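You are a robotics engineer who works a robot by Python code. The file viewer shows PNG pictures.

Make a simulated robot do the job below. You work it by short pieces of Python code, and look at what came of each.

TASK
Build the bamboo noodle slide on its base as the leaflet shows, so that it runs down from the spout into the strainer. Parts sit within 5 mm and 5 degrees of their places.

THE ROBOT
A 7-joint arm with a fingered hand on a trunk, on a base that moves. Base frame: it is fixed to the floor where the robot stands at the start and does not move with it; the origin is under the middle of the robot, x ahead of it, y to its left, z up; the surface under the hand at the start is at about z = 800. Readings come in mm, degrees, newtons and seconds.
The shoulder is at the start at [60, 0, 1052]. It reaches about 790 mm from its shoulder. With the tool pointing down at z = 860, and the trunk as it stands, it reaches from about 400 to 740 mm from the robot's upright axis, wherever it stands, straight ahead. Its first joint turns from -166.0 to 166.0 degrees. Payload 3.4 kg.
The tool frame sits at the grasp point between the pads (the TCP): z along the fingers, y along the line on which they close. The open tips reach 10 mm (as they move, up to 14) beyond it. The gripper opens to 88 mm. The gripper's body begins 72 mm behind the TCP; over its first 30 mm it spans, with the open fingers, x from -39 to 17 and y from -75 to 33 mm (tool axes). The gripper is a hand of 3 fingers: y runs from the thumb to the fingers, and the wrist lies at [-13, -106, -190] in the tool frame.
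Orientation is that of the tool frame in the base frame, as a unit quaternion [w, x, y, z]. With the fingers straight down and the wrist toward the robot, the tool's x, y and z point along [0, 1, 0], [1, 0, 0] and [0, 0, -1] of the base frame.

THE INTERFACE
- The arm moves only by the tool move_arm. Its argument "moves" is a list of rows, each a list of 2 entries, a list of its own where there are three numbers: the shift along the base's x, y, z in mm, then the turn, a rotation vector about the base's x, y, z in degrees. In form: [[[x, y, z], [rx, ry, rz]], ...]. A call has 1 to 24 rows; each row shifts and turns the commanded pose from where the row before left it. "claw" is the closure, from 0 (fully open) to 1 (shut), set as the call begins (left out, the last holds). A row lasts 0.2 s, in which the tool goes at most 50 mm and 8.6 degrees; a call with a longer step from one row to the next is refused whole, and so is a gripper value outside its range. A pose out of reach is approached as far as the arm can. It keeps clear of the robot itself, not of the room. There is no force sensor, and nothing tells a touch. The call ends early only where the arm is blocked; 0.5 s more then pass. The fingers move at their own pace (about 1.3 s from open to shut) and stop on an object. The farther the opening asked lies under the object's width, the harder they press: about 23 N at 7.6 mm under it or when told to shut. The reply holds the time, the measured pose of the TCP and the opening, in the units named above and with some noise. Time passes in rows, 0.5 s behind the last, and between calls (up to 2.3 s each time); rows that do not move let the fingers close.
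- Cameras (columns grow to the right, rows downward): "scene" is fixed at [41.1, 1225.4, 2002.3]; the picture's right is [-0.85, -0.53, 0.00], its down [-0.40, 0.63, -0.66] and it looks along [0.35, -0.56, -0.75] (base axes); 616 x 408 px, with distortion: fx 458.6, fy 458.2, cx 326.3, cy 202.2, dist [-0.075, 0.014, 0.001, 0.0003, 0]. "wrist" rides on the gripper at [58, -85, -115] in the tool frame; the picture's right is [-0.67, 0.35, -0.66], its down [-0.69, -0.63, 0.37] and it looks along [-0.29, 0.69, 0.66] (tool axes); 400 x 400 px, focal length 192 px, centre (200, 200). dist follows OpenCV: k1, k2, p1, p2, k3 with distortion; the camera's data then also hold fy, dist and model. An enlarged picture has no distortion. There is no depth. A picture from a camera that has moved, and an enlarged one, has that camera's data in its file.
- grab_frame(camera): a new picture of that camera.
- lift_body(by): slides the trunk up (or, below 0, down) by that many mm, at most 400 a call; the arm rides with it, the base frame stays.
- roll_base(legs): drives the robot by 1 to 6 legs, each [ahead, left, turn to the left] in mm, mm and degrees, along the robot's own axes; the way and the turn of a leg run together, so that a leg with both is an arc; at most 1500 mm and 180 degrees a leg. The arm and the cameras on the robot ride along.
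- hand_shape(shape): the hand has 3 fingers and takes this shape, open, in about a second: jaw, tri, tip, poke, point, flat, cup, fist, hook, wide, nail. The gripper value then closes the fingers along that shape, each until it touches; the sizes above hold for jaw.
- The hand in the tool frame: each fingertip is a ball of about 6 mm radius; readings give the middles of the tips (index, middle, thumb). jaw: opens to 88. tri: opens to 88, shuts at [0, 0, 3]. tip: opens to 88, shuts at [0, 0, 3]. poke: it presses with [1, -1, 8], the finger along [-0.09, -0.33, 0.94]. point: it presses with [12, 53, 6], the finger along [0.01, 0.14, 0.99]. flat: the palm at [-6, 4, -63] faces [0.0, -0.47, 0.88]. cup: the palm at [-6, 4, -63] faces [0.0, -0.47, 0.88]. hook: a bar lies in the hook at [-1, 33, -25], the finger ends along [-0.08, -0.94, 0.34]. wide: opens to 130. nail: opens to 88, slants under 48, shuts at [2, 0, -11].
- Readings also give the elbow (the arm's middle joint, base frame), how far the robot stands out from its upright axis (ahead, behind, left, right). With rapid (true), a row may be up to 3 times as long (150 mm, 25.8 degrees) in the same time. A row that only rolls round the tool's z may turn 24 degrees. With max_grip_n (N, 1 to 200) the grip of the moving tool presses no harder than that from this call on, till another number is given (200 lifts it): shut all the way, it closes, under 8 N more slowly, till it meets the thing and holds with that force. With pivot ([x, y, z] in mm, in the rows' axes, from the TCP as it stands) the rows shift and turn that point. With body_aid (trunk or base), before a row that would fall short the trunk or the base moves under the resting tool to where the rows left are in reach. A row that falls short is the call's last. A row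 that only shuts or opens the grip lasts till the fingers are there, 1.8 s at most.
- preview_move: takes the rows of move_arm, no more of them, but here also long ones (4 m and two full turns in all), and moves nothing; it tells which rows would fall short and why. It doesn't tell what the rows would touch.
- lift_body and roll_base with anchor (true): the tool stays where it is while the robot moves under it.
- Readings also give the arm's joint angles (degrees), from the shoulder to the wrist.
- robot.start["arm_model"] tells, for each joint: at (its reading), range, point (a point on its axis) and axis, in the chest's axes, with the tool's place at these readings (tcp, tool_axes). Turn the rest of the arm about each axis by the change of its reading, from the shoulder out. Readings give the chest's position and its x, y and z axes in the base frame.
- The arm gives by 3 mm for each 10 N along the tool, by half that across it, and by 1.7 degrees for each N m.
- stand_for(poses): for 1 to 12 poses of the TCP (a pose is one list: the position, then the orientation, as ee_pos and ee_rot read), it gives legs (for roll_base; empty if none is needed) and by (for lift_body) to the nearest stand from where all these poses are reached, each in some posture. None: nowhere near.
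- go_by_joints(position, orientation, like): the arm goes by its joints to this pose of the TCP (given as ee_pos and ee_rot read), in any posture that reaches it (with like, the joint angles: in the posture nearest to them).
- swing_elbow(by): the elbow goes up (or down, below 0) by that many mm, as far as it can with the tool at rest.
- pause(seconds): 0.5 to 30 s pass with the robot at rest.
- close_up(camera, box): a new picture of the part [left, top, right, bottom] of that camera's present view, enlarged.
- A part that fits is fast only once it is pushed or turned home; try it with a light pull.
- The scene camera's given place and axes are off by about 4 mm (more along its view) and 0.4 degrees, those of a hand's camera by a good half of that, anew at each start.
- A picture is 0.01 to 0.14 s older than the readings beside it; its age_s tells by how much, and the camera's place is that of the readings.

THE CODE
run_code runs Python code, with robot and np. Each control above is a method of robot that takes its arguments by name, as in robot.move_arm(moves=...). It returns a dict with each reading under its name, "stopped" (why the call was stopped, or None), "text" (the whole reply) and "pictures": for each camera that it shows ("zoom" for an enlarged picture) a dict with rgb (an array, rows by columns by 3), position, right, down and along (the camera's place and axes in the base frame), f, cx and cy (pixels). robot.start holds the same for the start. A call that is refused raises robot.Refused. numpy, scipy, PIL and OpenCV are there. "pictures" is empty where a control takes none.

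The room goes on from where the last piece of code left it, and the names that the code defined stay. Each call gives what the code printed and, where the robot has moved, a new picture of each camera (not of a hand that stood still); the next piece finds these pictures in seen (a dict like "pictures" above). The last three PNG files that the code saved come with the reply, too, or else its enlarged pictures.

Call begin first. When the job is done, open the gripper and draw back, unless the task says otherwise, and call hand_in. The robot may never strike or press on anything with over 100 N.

Request:
begin()

```text
The code runs in /workdir/runs/start0.
t: 0.0
ee_pos: [318.7, -150.8, 1167.3]
ee_rot: [0.0, 0.706, 0.708, 0.0]
grip_width: 87.4
shape: jaw
fingertips: [[5.2, 48.7, 2.1], [-8.6, 50.0, 2.8], [0.2, -50.1, 0.5]]
joint angles: [24.4, -27.1, -14.9, 111.9, 17.4, 65.8, -42.6]
elbow: [-25.7, 25.9, 1299.2]
trunk travel left (down, up): [-525.0, 65.0]
robot x, y, heading: [-2.6, -0.3, -0.1]
stands out: [383.0, 245.0, 240.0, 237.0]
chest position: [-0.4, -0.4, 1051.8]
chest axes: [[1.0, 0.0, 0.0008], [0.0, 1.0, -0.0004], [-0.0008, 0.0004, 1.0]]
at 0 s; pictures: scene, wrist
```

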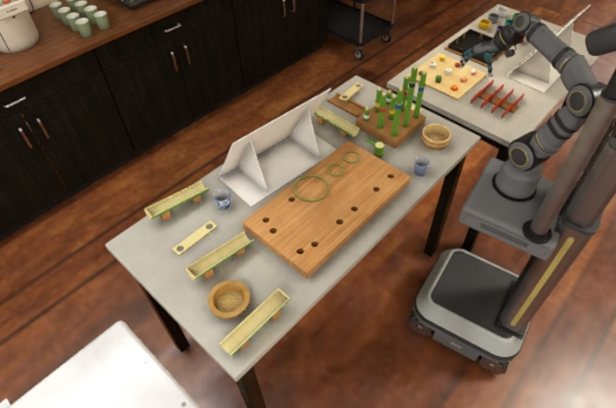

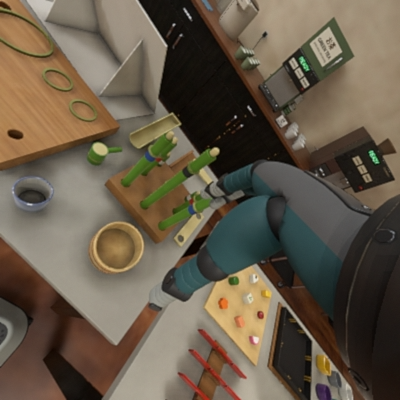

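```python
import numpy as np, cv2
from PIL import Image
print(robot.start.keys())
for k,v in robot.start.items():
    if k not in ('pictures','text'): print(k, v)
for c,p in robot.start['pictures'].items():
    print(c, {k:v for k,v in p.items() if k!='rgb'})
r=robot.close_up(camera='scene', box=[190,80,360,215])
print(r['text'])
r2=robot.close_up(camera='scene', box=[310,55,470,185])
r3=robot.close_up(camera='scene', box=[120,170,320,370])
```

```text
dict_keys(['stopped', 'text', 't', 'ee_pos', 'ee_rot', 'grip_width', 'shape', 'fingertips', 'joint angles', 'elbow', 'trunk travel left (down, up)', 'robot x, y, heading', 'stands out', 'chest position', 'chest axes', 'pictures', 'arm_model'])
stopped None
t 0.0
ee_pos [318.7, -150.8, 1167.3]
ee_rot [0.0, 0.706, 0.708, 0.0]
grip_width 87.4
shape jaw
fingertips [[5.2, 48.7, 2.1], [-8.6, 50.0, 2.8], [0.2, -50.1, 0.5]]
joint angles [24.4, -27.1, -14.9, 111.9, 17.4, 65.8, -42.6]
elbow [-25.7, 25.9, 1299.2]
trunk travel left (down, up) [-525.0, 65.0]
robot x, y, heading [-2.6, -0.3, -0.1]
stands out [383.0, 245.0, 240.0, 237.0]
chest position [-0.4, -0.4, 1051.8]
chest axes [[1.0, 0.0, 0.0008], [0.0, 1.0, -0.0004], [-0.0008, 0.0004, 1.0]]
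arm_model {'at': [24.39, -27.1, -14.91, 111.91, 17.36, 65.77, -42.6], 'range': [[-164.0, 164.0], [-84.0, 118.0], [-147.0, 147.0], [2.0, 147.0], [-164.0, 164.0], [-115.0, 115.0], [-172.0, 172.0]], 'point': [[60.8, -0.3, -153.2], [60.9, -0.4, 0.3], [28.5, 14.3, 69.9], [-23.7, 28.3, 247.3], [49.6, -34.6, 288.7], [215.0, -165.0, 304.5], [257.1, -165.0, 248.6]], 'axis': [[-0.0008, 0.0004, -1.0], [0.413, 0.9107, 0.0], [-0.4141, 0.1878, 0.8906], [0.6079, 0.7854, 0.117], [0.7831, -0.6173, 0.0753], [0.541, 0.7359, 0.4072], [0.6011, 0.0003, -0.7991]], 'slides': [False, False, False, False, False, False, False], 'tcp': [320.8, -152.3, 114.7], 'tool_axes': [[0.0, 1.0, 0.0004], [1.0, 0.0, -0.0008], [-0.0008, 0.0004, -1.0]]}
scene {'position': array([  41.1, 1225.4, 2002.3]), 'right': array([-0.8463, -0.5327,  0.    ]), 'down': array([-0.3984,  0.6329, -0.6639]), 'along': array([ 0.3537, -0.5619, -0.7478]), 'f': 458.6, 'cx': 326.3, 'cy': 202.2, 'fy': 458.2, 'dist': array([-0.075 ,  0.014 ,  0.001 ,  0.0003,  0.    ]), 'model': 'radial', 'age_s': 0.044}
wrist {'position': array([ 233.3,  -93.4, 1282.6]), 'right': array([ 0.3471, -0.6694,  0.6568]), 'down': array([-0.6294, -0.6856, -0.3661]), 'along': array([ 0.6953, -0.2863, -0.6592]), 'f': 191.8, 'cx': 200.0, 'cy': 200.0, 'age_s': 0.027}
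3.00 times; it has an f, cx and cy of its own
at 0 s; pictures: 002_zoom.png, 003_zoom.png, 004_zoom.png
```

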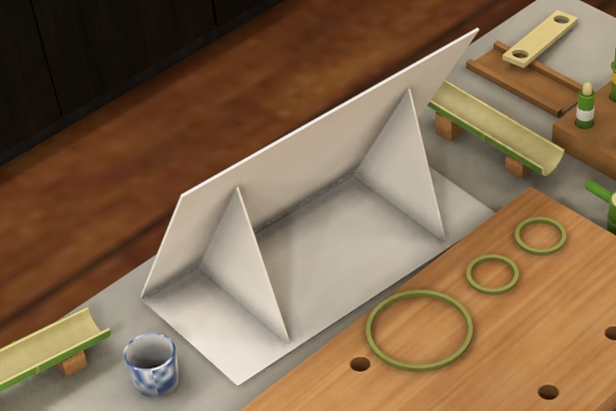

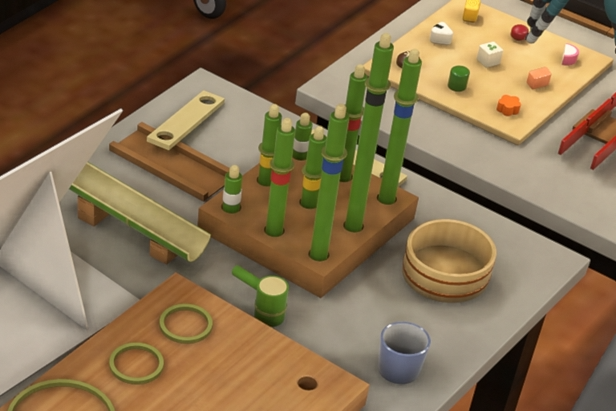

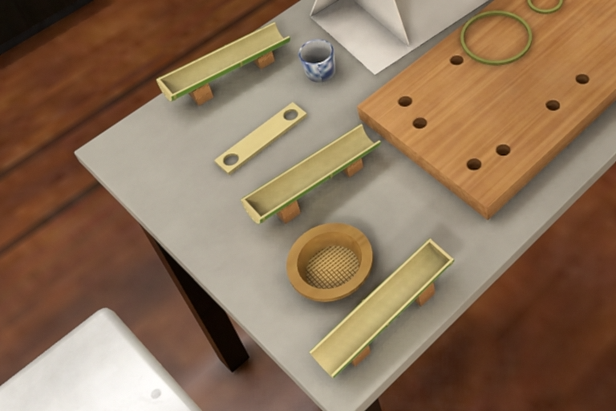

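```python
import time
from scipy.spatial.transform import Rotation as Rot
def ray(p,u,v):
    fx=p['f']; fy=p.get('fy',fx)
    x=(u-p['cx'])/fx; y=(v-p['cy'])/fy
    if p.get('dist') is not None:
        K=np.array([[fx,0,p['cx']],[0,fy,p['cy']],[0,0,1.]])
        q=cv2.undistortPoints(np.array([[[u,v]]],float),K,np.array(p['dist'],float))[0,0]
        x,y=q
    d=np.array(p['right'])*x+np.array(p['down'])*y+np.array(p['along'])
    return np.array(p['position'],float), d/np.linalg.norm(d)
def onz(p,u,v,z):
    o,d=ray(p,u,v); return o+d*(z-o[2])/d[2]
def proj(p,P):
    P=np.asarray(P,float); d=P-np.array(p['position'])
    X=d@np.array(p['right']);Y=d@np.array(p['down']);Z=d@np.array(p['along'])
    x=X/Z;y=Y/Z
    if p.get('dist') is not None:
        k1,k2,p1,p2,k3=p['dist']; r2=x*x+y*y
        s=1+k1*r2+k2*r2*r2+k3*r2**3
        x,y=x*s+2*p1*x*y+p2*(r2+2*x*x), y*s+p1*(r2+2*y*y)+2*p2*x*y
    return np.stack([p['f']*x+p['cx'],p.get('fy',p['f'])*y+p['cy']],-1)
def tri(obs):
    A=np.zeros((3,3));b=np.zeros(3);rs=[]
    for p,u,v in obs:
        o,d=ray(p,u,v);M=np.eye(3)-np.outer(d,d);A+=M;b+=M@o;rs.append((o,d))
    X=np.linalg.solve(A,b)
    return X,[round(float(np.linalg.norm(np.cross(X-o,d))),1) for o,d in rs]
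def ortho(p,z,x0,x1,y0,y1,s=1.0,grid=50,name=None):
    # image: up=+x, left=+y
    xs=np.arange(x1,x0,-1/s); ys=np.arange(y1,y0,-1/s)
    Y,X=np.meshgrid(ys,xs)
    P=np.stack([X,Y,np.full_like(X,z)],-1)
    uv=proj(p,P).astype(np.float32)
    im=cv2.remap(np.ascontiguousarray(p['rgb']),uv[...,0],uv[...,1],cv2.INTER_CUBIC)
    if grid:
        ov=im.copy()
        for x in range(int(np.ceil(x0/grid)*grid),int(x1)+1,grid):
            r=int(round((x1-x)*s)); cv2.line(ov,(0,r),(im.shape[1],r),(0,255,255),1)
        for y in range(int(np.ceil(y0/grid)*grid),int(y1)+1,grid):
            c=int(round((y1-y)*s)); cv2.line(ov,(c,0),(c,im.shape[0]),(0,255,255),1)
        im=cv2.addWeighted(im,0.75,ov,0.25,0)
        for x in range(int(np.ceil(x0/grid)*grid),int(x1)+1,grid):
            r=int(round((x1-x)*s)); cv2.putText(im,str(x),(2,r-2),0,0.35,(255,255,0),1)
        for y in range(int(np.ceil(y0/grid)*grid),int(y1)+1,grid):
            c=int(round((y1-y)*s)); cv2.putText(im,str(y),(c+1,10),0,0.35,(255,255,0),1)
    if name: Image.fromarray(im).save(name)
    return im
S0=robot.start['pictures']['scene']
ortho(S0,800,-200,1300,-900,1500,0.5,100,'map.png');
```

```text
at 0 s; pictures: map.png
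```

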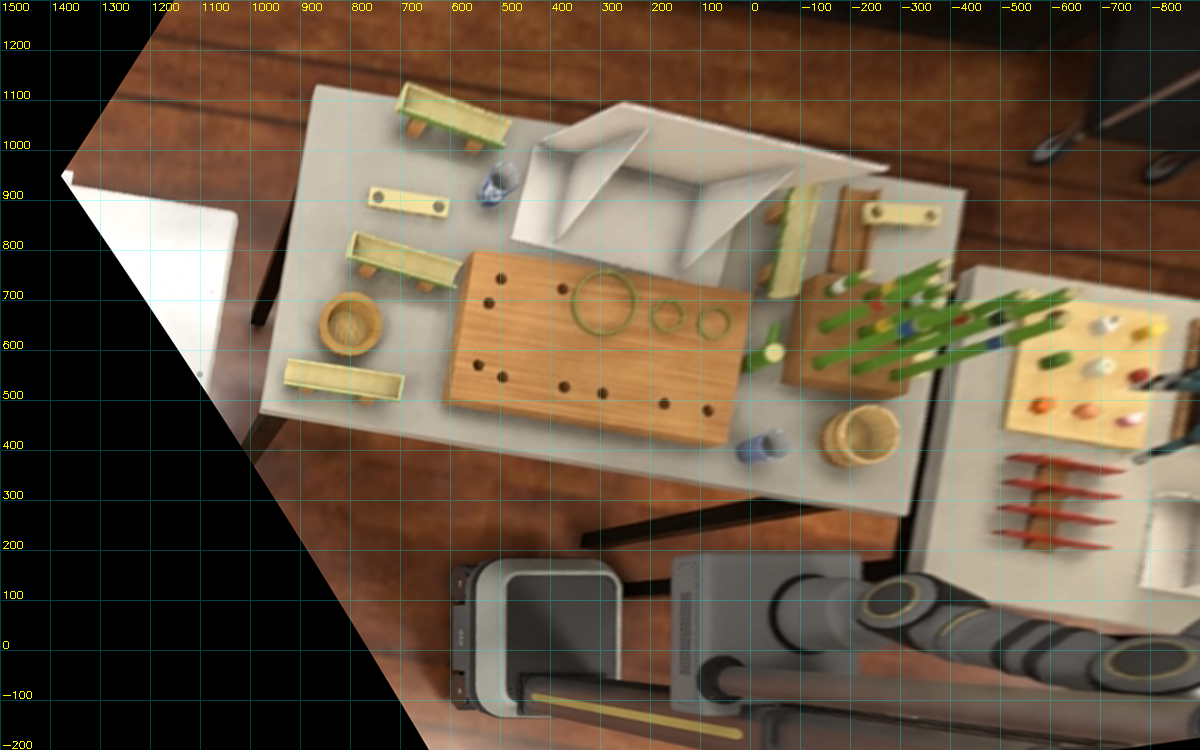

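```python
ortho(S0,0,-600,2800,-2400,1800,0.25,200,'map0.png');
r=robot.close_up(camera='wrist', box=[0,0,200,200])
Image.fromarray(r['pictures']['zoom']['rgb']).save('a.png')
r=robot.close_up(camera='scene', box=[380,0,616,160])
Image.fromarray(r['pictures']['zoom']['rgb']).save('b.png')
print({k:v for k,v in r['pictures']['zoom'].items() if k!='rgb'})
```

```text
{'position': array([  41.1, 1225.4, 2002.3]), 'right': array([-0.8463, -0.5327,  0.    ]), 'down': array([-0.3984,  0.6329, -0.6639]), 'along': array([ 0.3537, -0.5619, -0.7478]), 'f': 1110.7, 'cx': -123.8, 'cy': 513.0, 'age_s': 0.044}
at 0 s; pictures: map0.png, a.png, b.png
```

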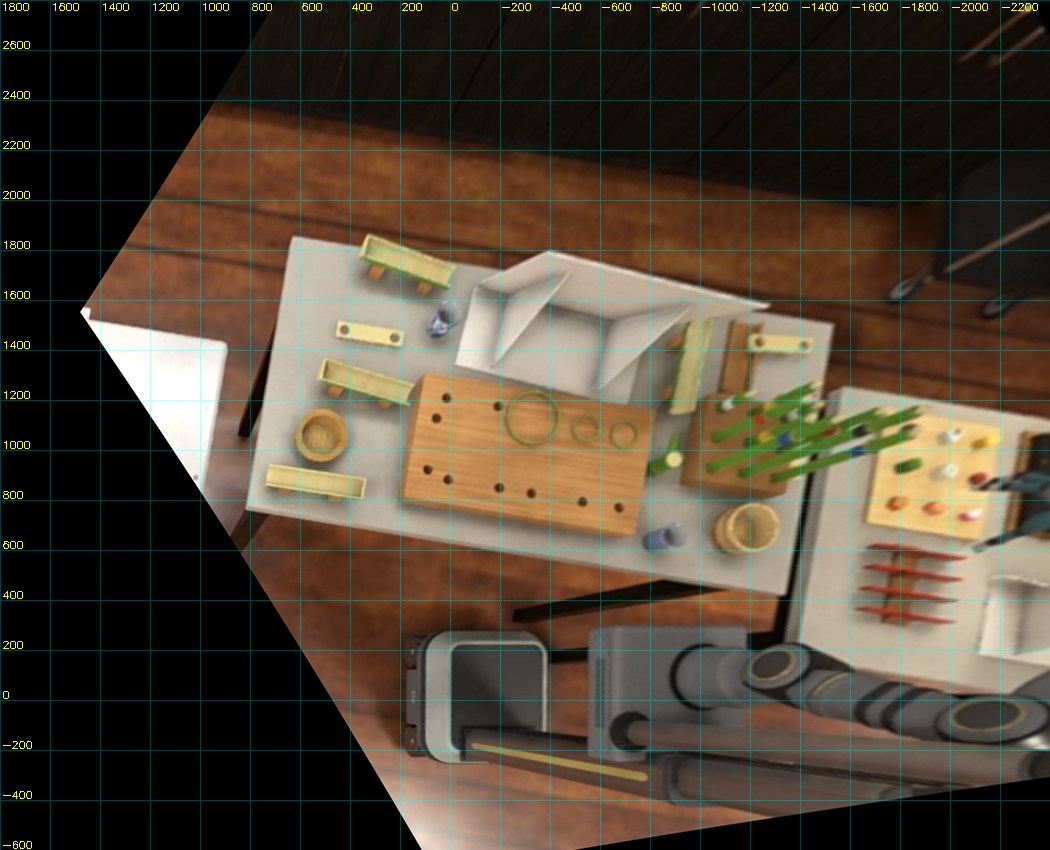

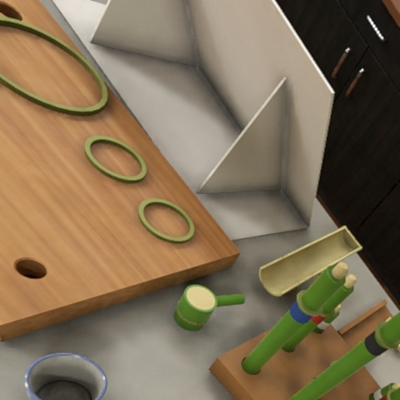

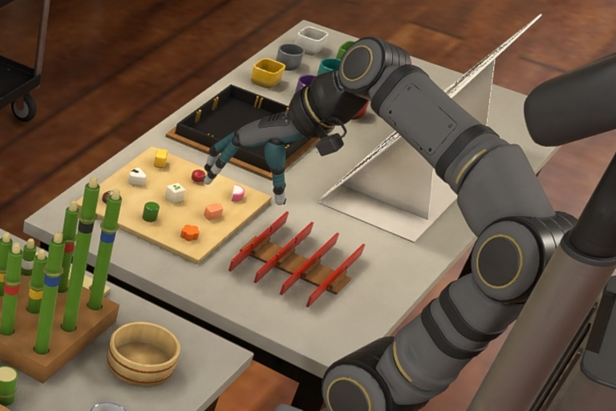

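```python
AM=robot.start['arm_model']
def q2R(q): return Rot.from_quat([q[1],q[2],q[3],q[0]]).as_matrix()
def R2q(R):
    q=Rot.from_matrix(R).as_quat(); return [float(q[3]),float(q[0]),float(q[1]),float(q[2])]
def rv(v): return Rot.from_rotvec(np.radians(v)).as_matrix()
def Rz(a): return rv([0,0,a])
def unit(v): v=np.asarray(v,float); return v/np.linalg.norm(v)
ST=dict(robot.start)
def upd(r):
    for k,v in r.items():
        if k not in('pictures',): ST[k]=v
    return r
def pose(): return np.array(ST['ee_pos'],float), q2R(ST['ee_rot'])
W0=robot.start['pictures']['wrist']
p0,R0=pose()
CAMp=R0.T@(W0['position']-p0); CAMR=R0.T@np.stack([W0['right'],W0['down'],W0['along']],1)
print(CAMp,CAMR.T)
AX=np.array(AM['axis']);PT=np.array(AM['point']);Q0=np.array(AM['at']);RNG=np.array(AM['range'])
def fk(q,chest=None):
    R=np.eye(3);t=np.zeros(3);pts=[];axs=[]
    for i in range(7):
        pts.append(R@PT[i]+t);axs.append(R@unit(AX[i]))
        Ri=rv(unit(AX[i])*(q[i]-Q0[i]))
        t=t+R@(PT[i]-Ri@PT[i]);R=R@Ri
    p=R@np.array(AM['tcp'])+t; Rt=R@np.array(AM['tool_axes']).T
    pts=np.array(pts);axs=np.array(axs)
    if chest is not None:
        cp,cR=chest
        return cR@p+cp,cR@Rt,pts@cR.T+cp,axs@cR.T
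    return p,Rt,pts,axs
def chest(): return np.array(ST['chest position'],float),np.array(ST['chest axes'],float).T
print(fk(ST['joint angles'],chest())[:3])
print(fk([0]*7)[:4])
z=robot.close_up(camera='scene', box=[190,80,360,215])['pictures']['zoom']
print(tri([(z,478,29),(W0,167,47)]))
print(onz(z,142,296,800),onz(z,238,384,800),onz(W0,156,113,800))
```

```text
[  57.64135401  -85.23728238 -115.3       ] [[-0.67037921  0.34520498 -0.6568    ]
 [-0.68381678 -0.63133694  0.3661    ]
 [-0.28826575  0.69448732  0.6592    ]]
(array([ 320.32883776, -152.48613861, 1166.90176532]), array([[-2.27438393e-04,  1.00000060e+00,  1.49749904e-04],
       [ 9.99999922e-01,  2.26700826e-04,  6.51230176e-04],
       [ 6.51196155e-04,  1.49897774e-04, -1.00000058e+00]]), array([[ 6.05225600e+01, -7.61280000e-01,  8.98648760e+02],
       [ 6.04997533e+01, -7.99876020e-01,  1.05214888e+03],
       [ 2.80466442e+01,  1.39336283e+01,  1.12171708e+03],
       [-2.42891805e+01,  2.80184312e+01,  1.29907042e+03],
       [ 4.89708844e+01, -3.48605045e+01,  1.34057308e+03],
       [ 2.14351458e+02, -1.65257820e+02,  1.35659806e+03],
       [ 2.56504548e+02, -1.65234231e+02,  1.30073806e+03]]))
(array([ 91.26078169,  11.96736395, 786.5337251 ]), array([[ 1.60230133e-04, -7.98143800e-01,  6.02467549e-01],
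       [ 1.00000002e+00, -5.54536217e-05, -3.38997187e-04],
       [ 3.03784526e-04,  6.02467520e-01,  7.98143807e-01]]), array([[ 6.08000000e+01, -3.00000000e-01, -1.53200000e+02],
       [ 6.09179745e+01, -4.05970325e-01,  2.99983232e-01],
       [ 6.09438795e+01, -4.28495746e-01,  7.84665286e+01],
       [ 9.54223736e+01, -4.73975962e-01,  2.60682970e+02],
       [ 6.12554625e+01, -5.00328064e-01,  3.60060439e+02],
       [ 6.15266727e+01, -6.19596574e-01,  5.71273299e+02],
       [ 6.15432841e+01, -6.30180239e-01,  6.41253437e+02]]), array([[-7.99999680e-04,  3.99999840e-04, -9.99999600e-01],
       [ 7.28257317e-05,  9.99999930e-01,  3.66060754e-04],
       [ 8.39135389e-04, -3.59961305e-04,  9.99999583e-01],
       [ 1.43753315e-04,  9.99999936e-01,  3.26770799e-04],
       [ 8.59723185e-04, -2.97725139e-04,  9.99999586e-01],
       [ 8.70016193e-05,  9.99999936e-01,  3.45840065e-04],
       [ 8.67671371e-04, -3.23564574e-04,  9.99999571e-01]]))
(array([ 746.46089448,   73.4580223 , 1071.12864399]), [5.1, 5.1])
[1011.32252093  427.10140623  800.        ] [821.94543616 477.32502447 800.        ] [908.81359226  40.21630977 800.        ]
at 0 s; pictures: 007_zoom.png
```

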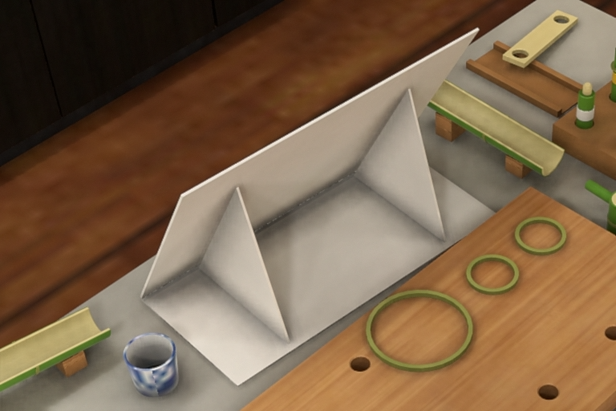

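```python
from scipy.optimize import least_squares
def ik(p,R,q0=None,ch=None,w=0.02,margin=3):
    ch=ch or chest(); q0=np.array(ST['joint angles'] if q0 is None else q0,float)
    lo=RNG[:,0]+margin;hi=RNG[:,1]-margin
    def f(q):
        pp,RR,_,_=fk(q,ch)
        return np.r_[pp-p,np.degrees(Rot.from_matrix(RR@R.T).as_rotvec())*3,w*(q-q0)]
    s=least_squares(f,np.clip(q0,lo+.1,hi-.1),bounds=(lo,hi),max_nfev=60)
    e=f(s.x);return s.x,np.linalg.norm(e[:3]),np.linalg.norm(e[3:6])/3
def rows_to(p0,R0,p1,R1,step=45,astep=8):
    d=np.asarray(p1,float)-p0; w=np.degrees(Rot.from_matrix(R1@R0.T).as_rotvec())
    n=max(1,int(np.ceil(max(np.linalg.norm(d)/step,np.linalg.norm(w)/astep))))
    return [[list(map(float,d/n)),list(map(float,w/n))] for _ in range(n)]
def show(r=None):
    p,R=pose()
    print('t',ST['t'],'p',p,'z',R[:,2].round(3),'y',R[:,1].round(3),'grip',ST['grip_width'],'q',ST['joint angles'],'stopped',ST.get('stopped'))
def mv(rows,**kw):
    r=None
    for i in range(0,len(rows),24):
        r=upd(robot.move_arm(moves=rows[i:i+24],**kw))
        if r['stopped']: print('STOPPED',r['stopped']); break
    return r
def goto(p1,R1=None,step=45,astep=8,**kw):
    p,R=pose()
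    if R1 is None:R1=R
    return mv(rows_to(p,R,p1,R1,step,astep),**kw)
def prev(p1,R1):
    p,R=pose()
    print(robot.preview_move(moves=rows_to(p,R,p1,R1,200,30))['text'])
def campose(c,target,roll=0,up=[0,0,1]):
    a=unit(np.asarray(target,float)-c); r=unit(np.cross(a,up)); d=np.cross(a,r)
    C=np.stack([r,d,a],1)@Rz(roll)
    U,_,Vt=np.linalg.svd(C@CAMR.T); R=U@Vt
    return np.asarray(c,float)-R@CAMp,R
def snap(cam='wrist'):
    r=robot.grab_frame(camera=cam); return list(r['pictures'].values())[0]
def zoom(cam,box):
    return robot.close_up(camera=cam,box=[int(round(b)) for b in box])['pictures']['zoom']
def save(im,name,s=1):
    if isinstance(im,dict): im=im['rgb']
    if s!=1: im=cv2.resize(im,None,fx=s,fy=s,interpolation=cv2.INTER_CUBIC)
    Image.fromarray(im).save(name)
# J1 swing of present posture
for dq in ([-60,0,0,0,0,0,0],[-100,0,0,0,0,-30,0],[-100,0,0,-20,0,-20,0]):
    q=np.array(ST['joint angles'])+dq
    p,R,pts,_=fk(q,chest()); print(q,p.round(),(R@CAMR).T.round(2),(p+R@CAMp).round())
```

```text
[-35.6 -27.1 -14.9 111.9  17.4  65.8 -42.6] [ 322.  148. 1167.] [[ 0.75 -0.04  0.66]
 [ 0.28 -0.89 -0.37]
 [ 0.6   0.46 -0.66]] [ 229.  103. 1282.]
[-75.6 -27.1 -14.9 111.9  17.4  35.8 -42.6] [ 229.  351. 1227.] [[ 0.48  0.    0.87]
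 [ 0.76 -0.5  -0.42]
 [ 0.44  0.87 -0.24]] [ 146.  233. 1283.]
[-75.6 -27.1 -14.9  91.9  17.4  45.8 -42.6] [ 228.  331. 1361.] [[ 0.4  -0.13  0.91]
 [ 0.81 -0.41 -0.41]
 [ 0.42  0.9  -0.06]] [ 144.  204. 1388.]
at 0 s; pictures: none, as the robot has not moved
```

```python
def gj(q):
    p,R,_,_=fk(q,chest())
    r=upd(robot.go_by_joints(position=list(map(float,p)),orientation=R2q(R),like=list(map(float,q)))); show(); return r
views=[]
gj([-75.6,-27.1,-14.9,105,17.4,35.8,-42.6]); views.append(snap())
gj([-130,-27.1,-14.9,105,17.4,35.8,-42.6]); views.append(snap())
def upright(p,s=2):
    # rotate picture so that world up is up
    a=np.degrees(np.arctan2(p['right'][2],-p['down'][2]))
    im=cv2.resize(p['rgb'],None,fx=s,fy=s,interpolation=cv2.INTER_CUBIC)
    M=cv2.getRotationMatrix2D((im.shape[1]/2,im.shape[0]/2),a,1)
    return cv2.warpAffine(im,M,(im.shape[1],im.shape[0]))
save(np.hstack([upright(v) for v in views[::-1]]),'a.png')
```

```text
t 3.8 p [ 238.3  353.  1284.5] z [ 0.304  0.474 -0.826] y [-0.019  0.87   0.492] grip 87.7 q [-74.0, -27.1, -14.2, 105.1, 18.9, 35.9, -43.9] stopped None
Traceback (most recent call last):
  File "code6", line 7, in <module>
    gj([-130,-27.1,-14.9,105,17.4,35.8,-42.6]); views.append(snap())
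    ~~^^^^^^^^^^^^^^^^^^^^^^^^^^^^^^^^^^^^^^^^
  File "code6", line 4, in gj
    r=upd(robot.go_by_joints(position=list(map(float,p)),orientation=R2q(R),like=list(map(float,q)))); show(); return r
          ~~~~~~~~~~~~~~~~~~^^^^^^^^^^^^^^^^^^^^^^^^^^^^^^^^^^^^^^^^^^^^^^^^^^^^^^^^^^^^^^^^^^^^^^^^
Refused: it found no way there; nothing moved
at 4 s; pictures: scene, wrist
```

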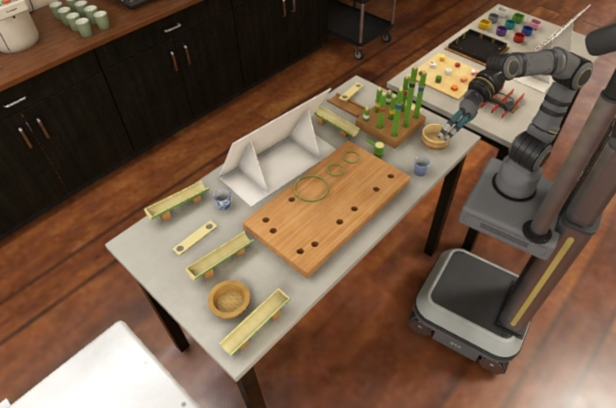

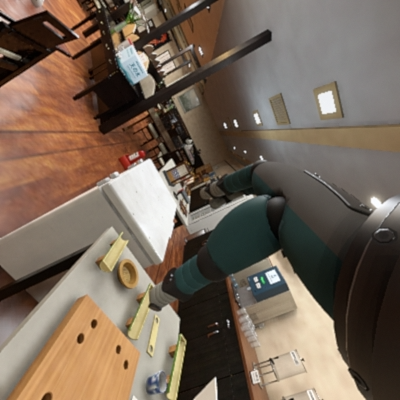

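```python
def upright(p,s=2):
    a=np.degrees(np.arctan2(p['right'][2],-p['down'][2]))
    im=cv2.resize(p['rgb'],None,fx=s,fy=s,interpolation=cv2.INTER_CUBIC)
    M=cv2.getRotationMatrix2D((im.shape[1]/2,im.shape[0]/2),a,1)
    return cv2.warpAffine(im,M,(im.shape[1],im.shape[0]))
save(upright(views[0]),'a.png')
ortho(views[0],0,-1500,3000,0,5000,0.2,500,'b.png');
```

```text
at 4 s; pictures: a.png, b.png
```

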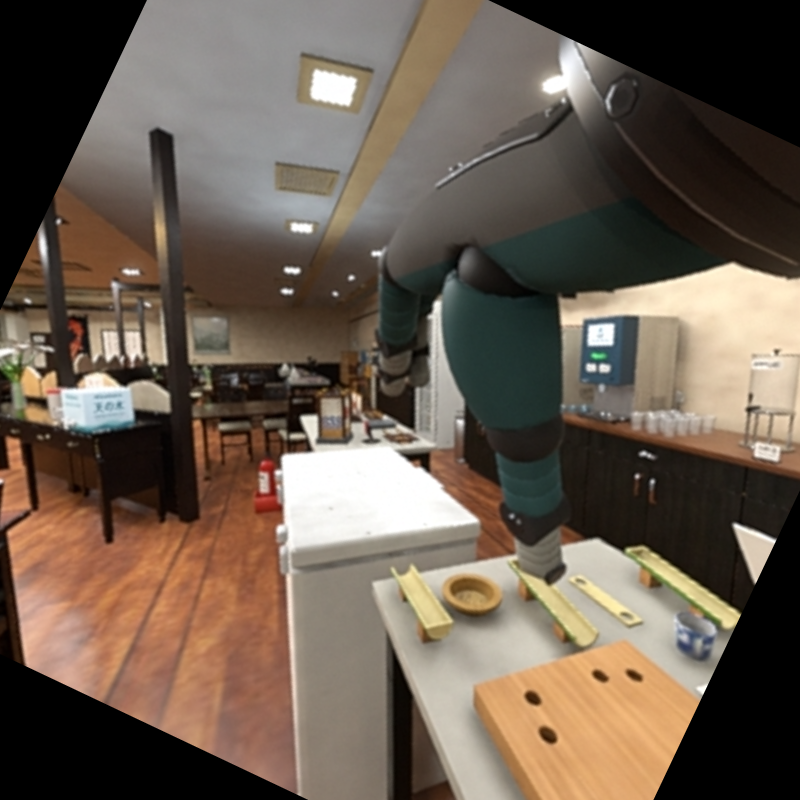

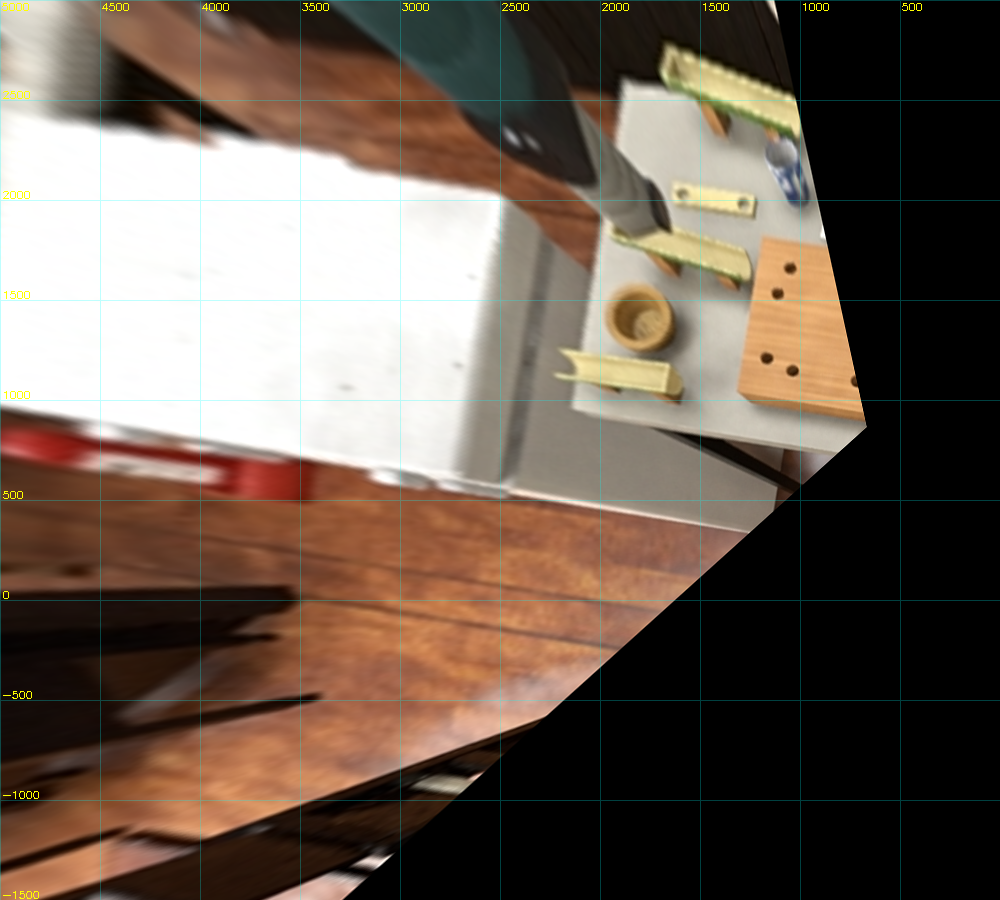

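```python
gj([0,-27.1,-14.9,100,17.4,35.8,-42.6]); views.append(snap())
gj([65,-27.1,-14.9,100,17.4,35.8,-42.6]); views.append(snap())
save(np.hstack([upright(v) for v in views[1:]]),'a.png')
ortho(views[-1],0,-2000,3000,-5000,0,0.2,500,'b.png');
```

```text
t 7.1 p [ 446.5  -88.3 1326.8] z [ 0.602 -0.198 -0.773] y [0.795 0.242 0.557] grip 87.7 q [-0.2, -26.7, -15.1, 99.5, 17.6, 35.8, -42.9] stopped None
t 9.3 p [ 142.5 -387.5 1324.2] z [ 0.078 -0.624 -0.777] y [ 0.554 -0.621  0.554] grip 87.7 q [63.4, -27.0, -15.7, 99.9, 15.9, 35.6, -41.5] stopped None
at 9 s; pictures: scene, wrist, a.png, b.png
```

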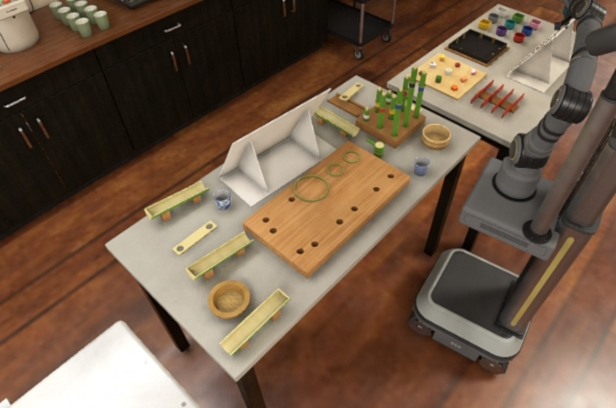

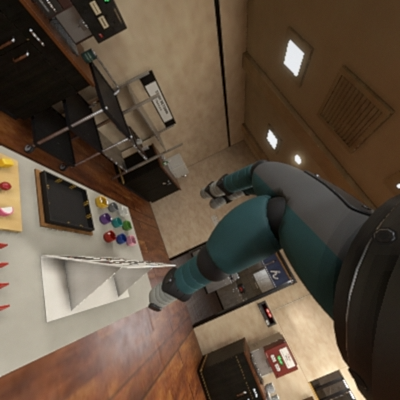

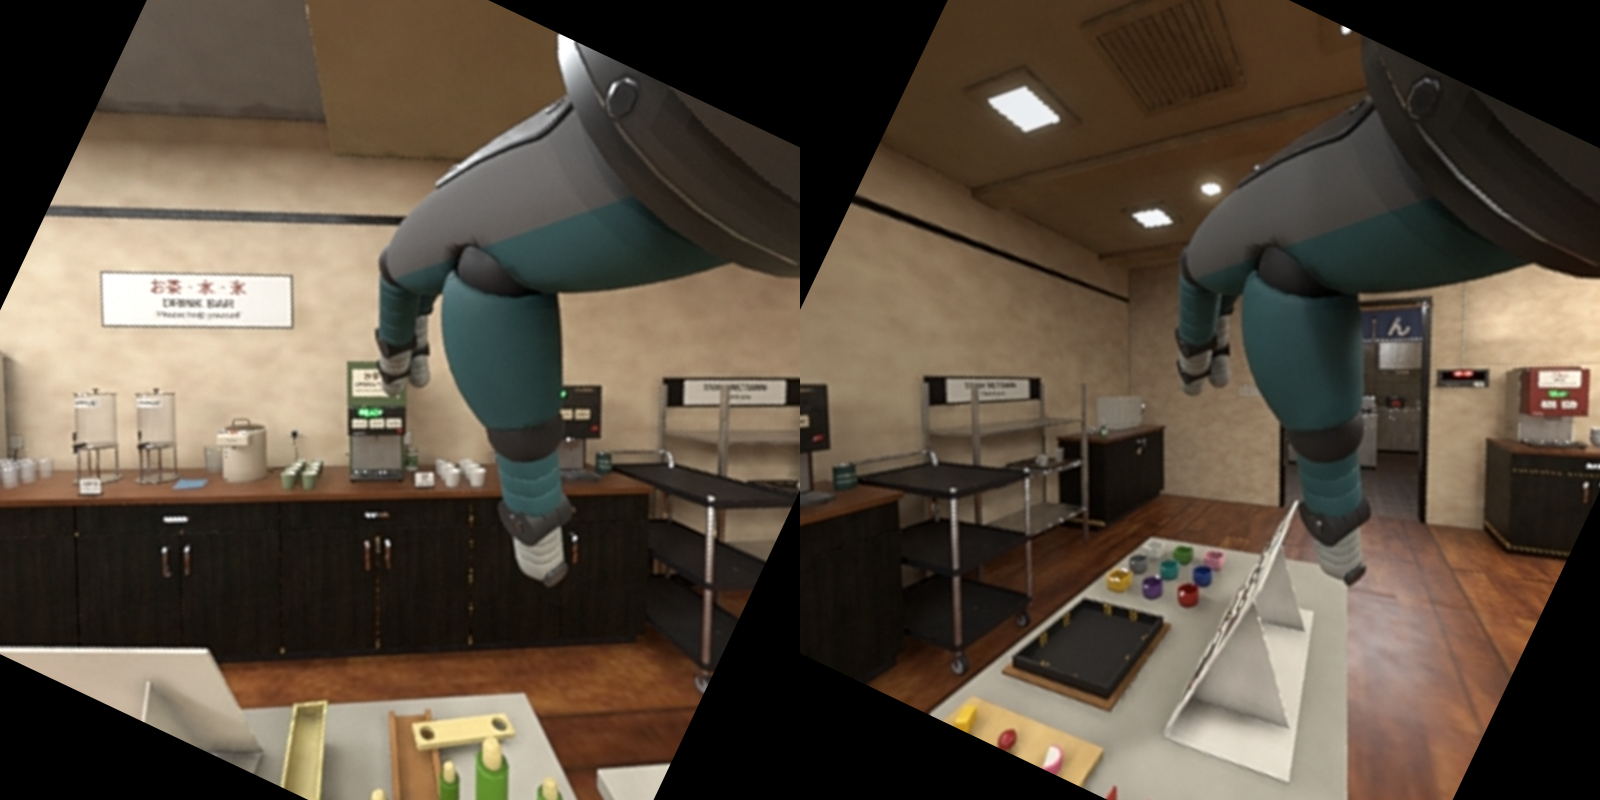

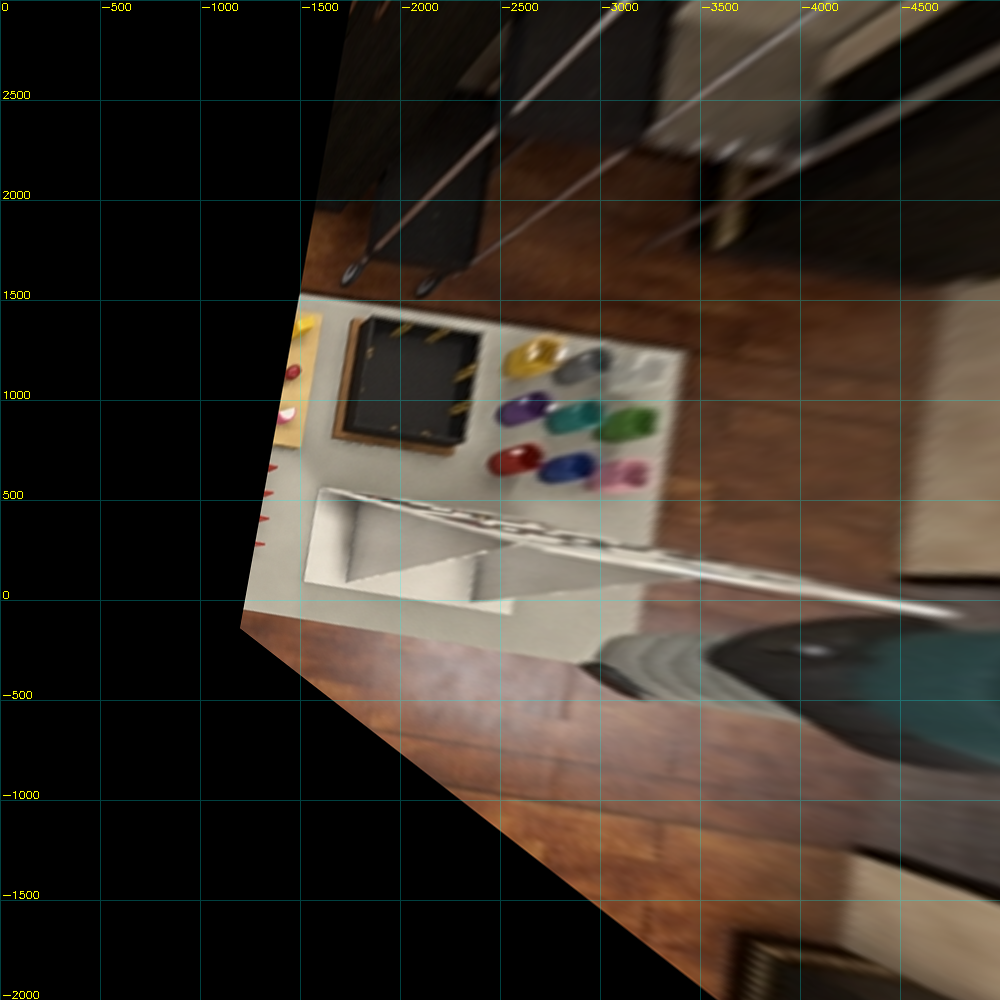

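```python
for n,(u,v) in dict(fl=(237,380),farl=(106,244),fr=(481,134),farr=(356,75),t2a=(387,83),t2b=(502,144),t2far=(498,4)).items(): print(n,onz(S0,u,v,800).round())
V=views[-1]
c=V['position']
for P in ([1250,-3430,0],[-330,-3150,0],[1530,-1500,0],[-50,-1220,0]):
    P=np.array(P,float); print((c+(P-c)*(c[2]-800)/c[2]).round())
gj([100,-15,-14.9,100,17.4,55,-42.6]); views.append(snap())
save(upright(views[-1]),'a.png')
ortho(views[-1],0,-2500,1000,-3000,500,0.25,500,'b.png');
```

```text
fl [475. 978. 800.]
farl [1127.  865.  800.]
fr [ 274. -331.  800.]
farr [ 918. -429.  800.]
t2a [ 765. -448.  800.]
t2b [ 181. -318.  800.]
t2far [  587. -1554.   800.]
[  591. -1540.   800.]
[  -55. -1426.   800.]
[ 705. -752.  800.]
[  60. -637.  800.]
t 11.5 p [ -66.  -370.4 1193.3] z [-0.123 -0.138 -0.983] y [ 0.171 -0.978  0.116] grip 87.7 q [99.7, -15.0, -14.8, 99.9, 17.2, 54.8, -42.5] stopped None
at 12 s; pictures: scene, wrist, a.png, b.png
```

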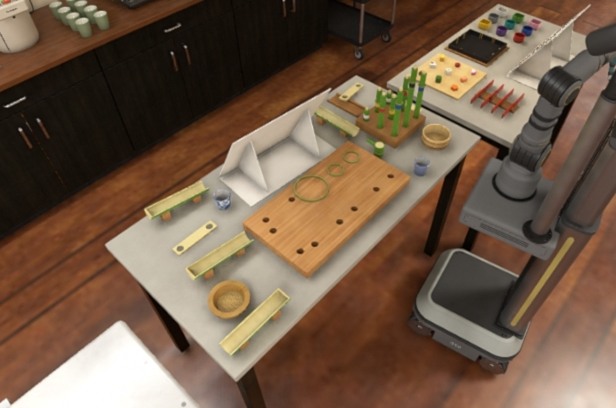

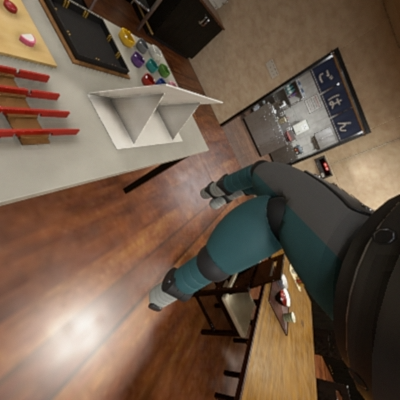

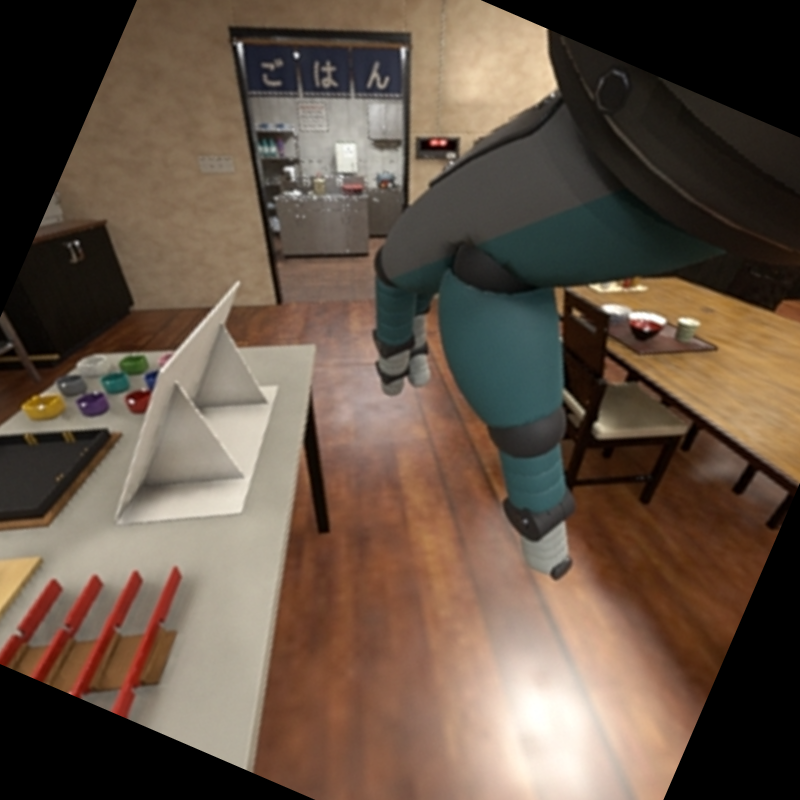

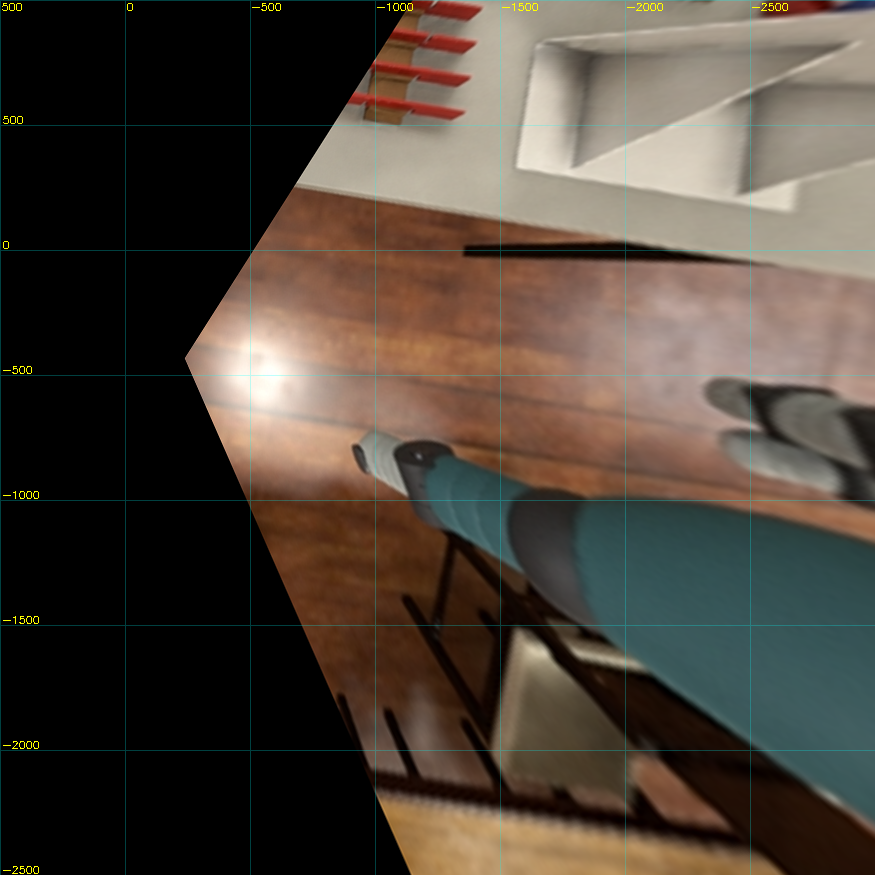

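```python
def base(): return np.array(ST['robot x, y, heading'],float)
def drive(x,y):
    b=base(); d=Rz(-b[2])@np.array([x-b[0],y-b[1],0])
    n=int(np.ceil(np.linalg.norm(d)/1400))
    r=upd(robot.roll_base(legs=[[float(d[0]/n),float(d[1]/n),0]]*n)); print('base',base(),r['stopped']); return r
def turn(h):
    a=(h-base()[2]+180)%360-180
    r=upd(robot.roll_base(legs=[[0,0,float(a)]])); print('base',base(),r['stopped']); return r
QNAV=[0,-35,0,100,0,65,-30]
gj(QNAV); print(ST['stands out'])
drive(-330,0)
turn(-99)
v=snap(); save(upright(v),'a.png')
```

```text
t 14.7 p [ 350.7   -6.1 1283.6] z [ 0.276 -0.307 -0.911] y [0.908 0.395 0.142] grip 87.7 q [0.3, -34.5, 0.0, 99.5, -0.1, 65.1, -30.2] stopped None
[411.0, 245.0, 241.0, 237.0]
base [-3.275e+02 -1.300e+00 -3.000e-01] None
base [-322.3    1.9  -97.7] None
at 22 s; pictures: scene, wrist, a.png
```

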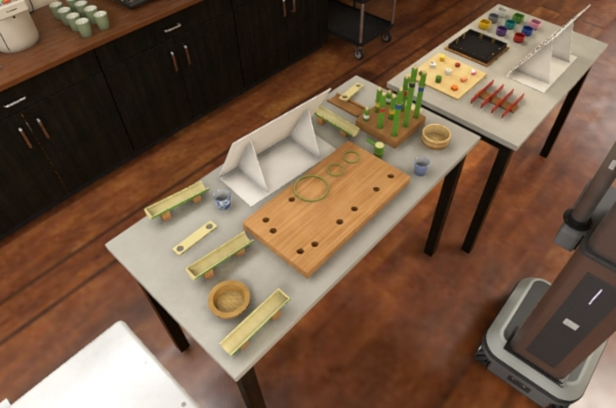

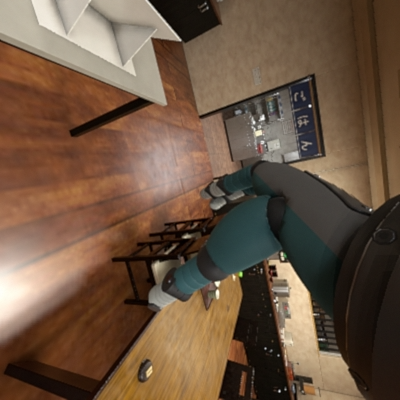

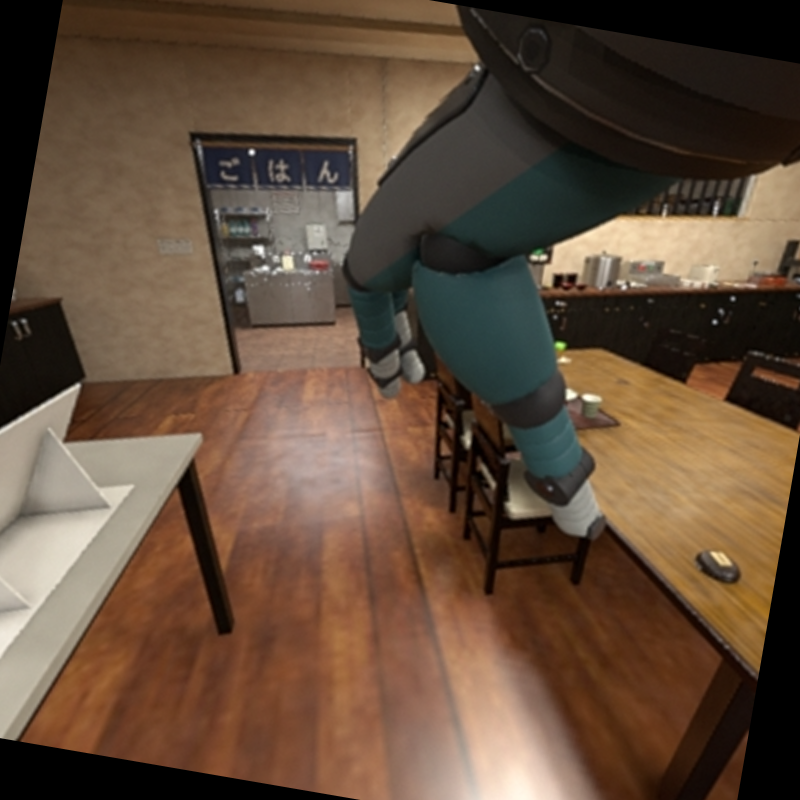

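```python
ortho(v,0,-1800,800,-3500,0,0.25,200,'b.png');
print(onz(v,70,134,0),onz(v,112,260,0),onz(v,125,302,0))
```

```text
[  -11.50002497 -1350.27350031     0.        ] [-1023.634342   -1187.94141629     0.        ] [-1404.74681913 -1117.65092176     0.        ]
at 22 s; pictures: b.png
```

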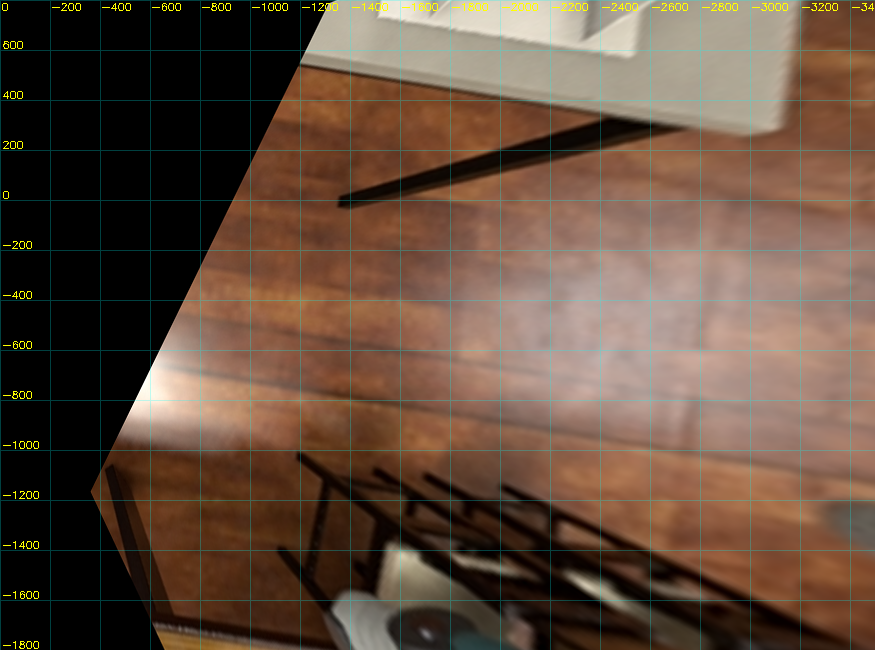

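```python
drive(-570,-1950)
turn(-9)
v=snap(); save(upright(v),'a.png')
ortho(v,0,-400,2600,-3500,-500,0.25,200,'b.png');
```

```text
base [ -555.6 -1966.8   -96. ] None
base [ -557.1 -1971.9   -10. ] None
at 35 s; pictures: scene, wrist, a.png, b.png
```

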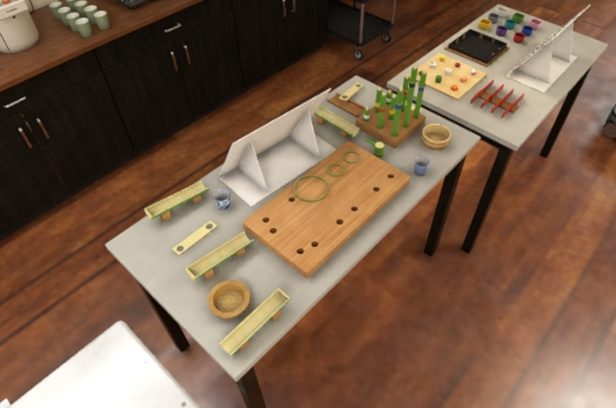

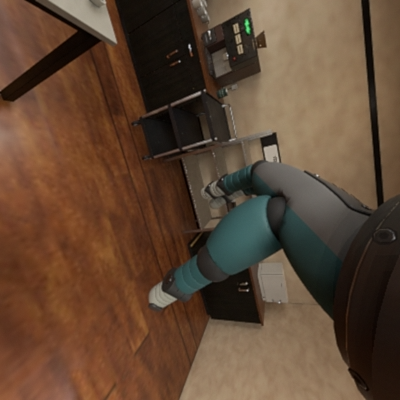

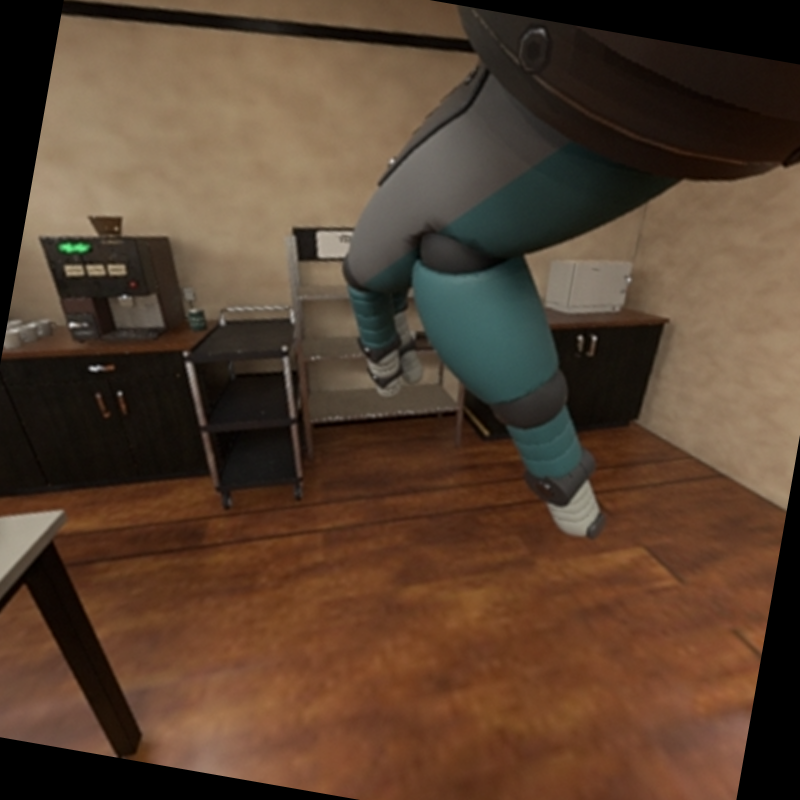

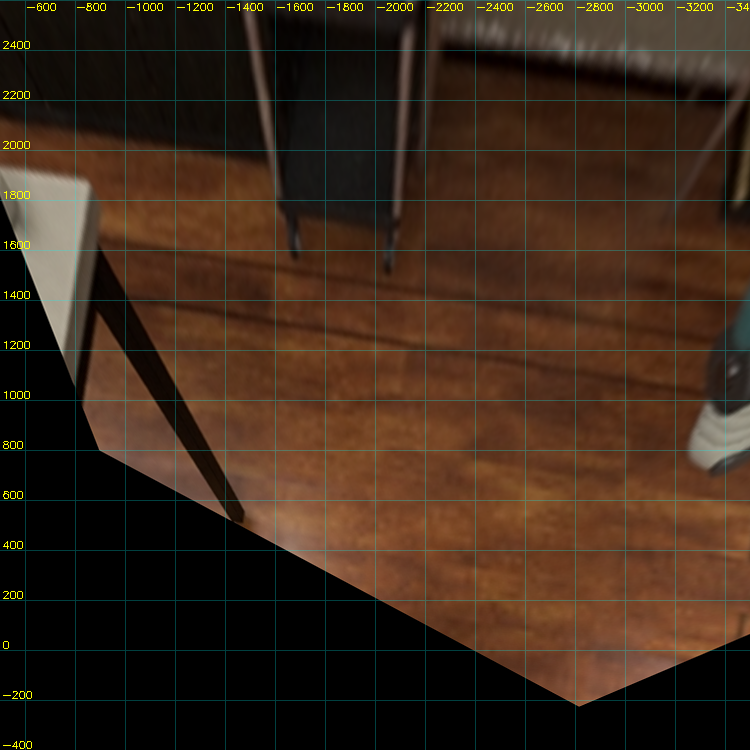

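```python
drive(980,-2150)
turn(78)
v=snap(); save(upright(v),'a.png')
ortho(v,0,200,2800,-2000,1500,0.25,200,'b.png');
```

```text
base [  975.4 -2146.7   -10.2] None
base [  972.1 -2145.9    79.4] None
at 47 s; pictures: scene, wrist, a.png, b.png
```

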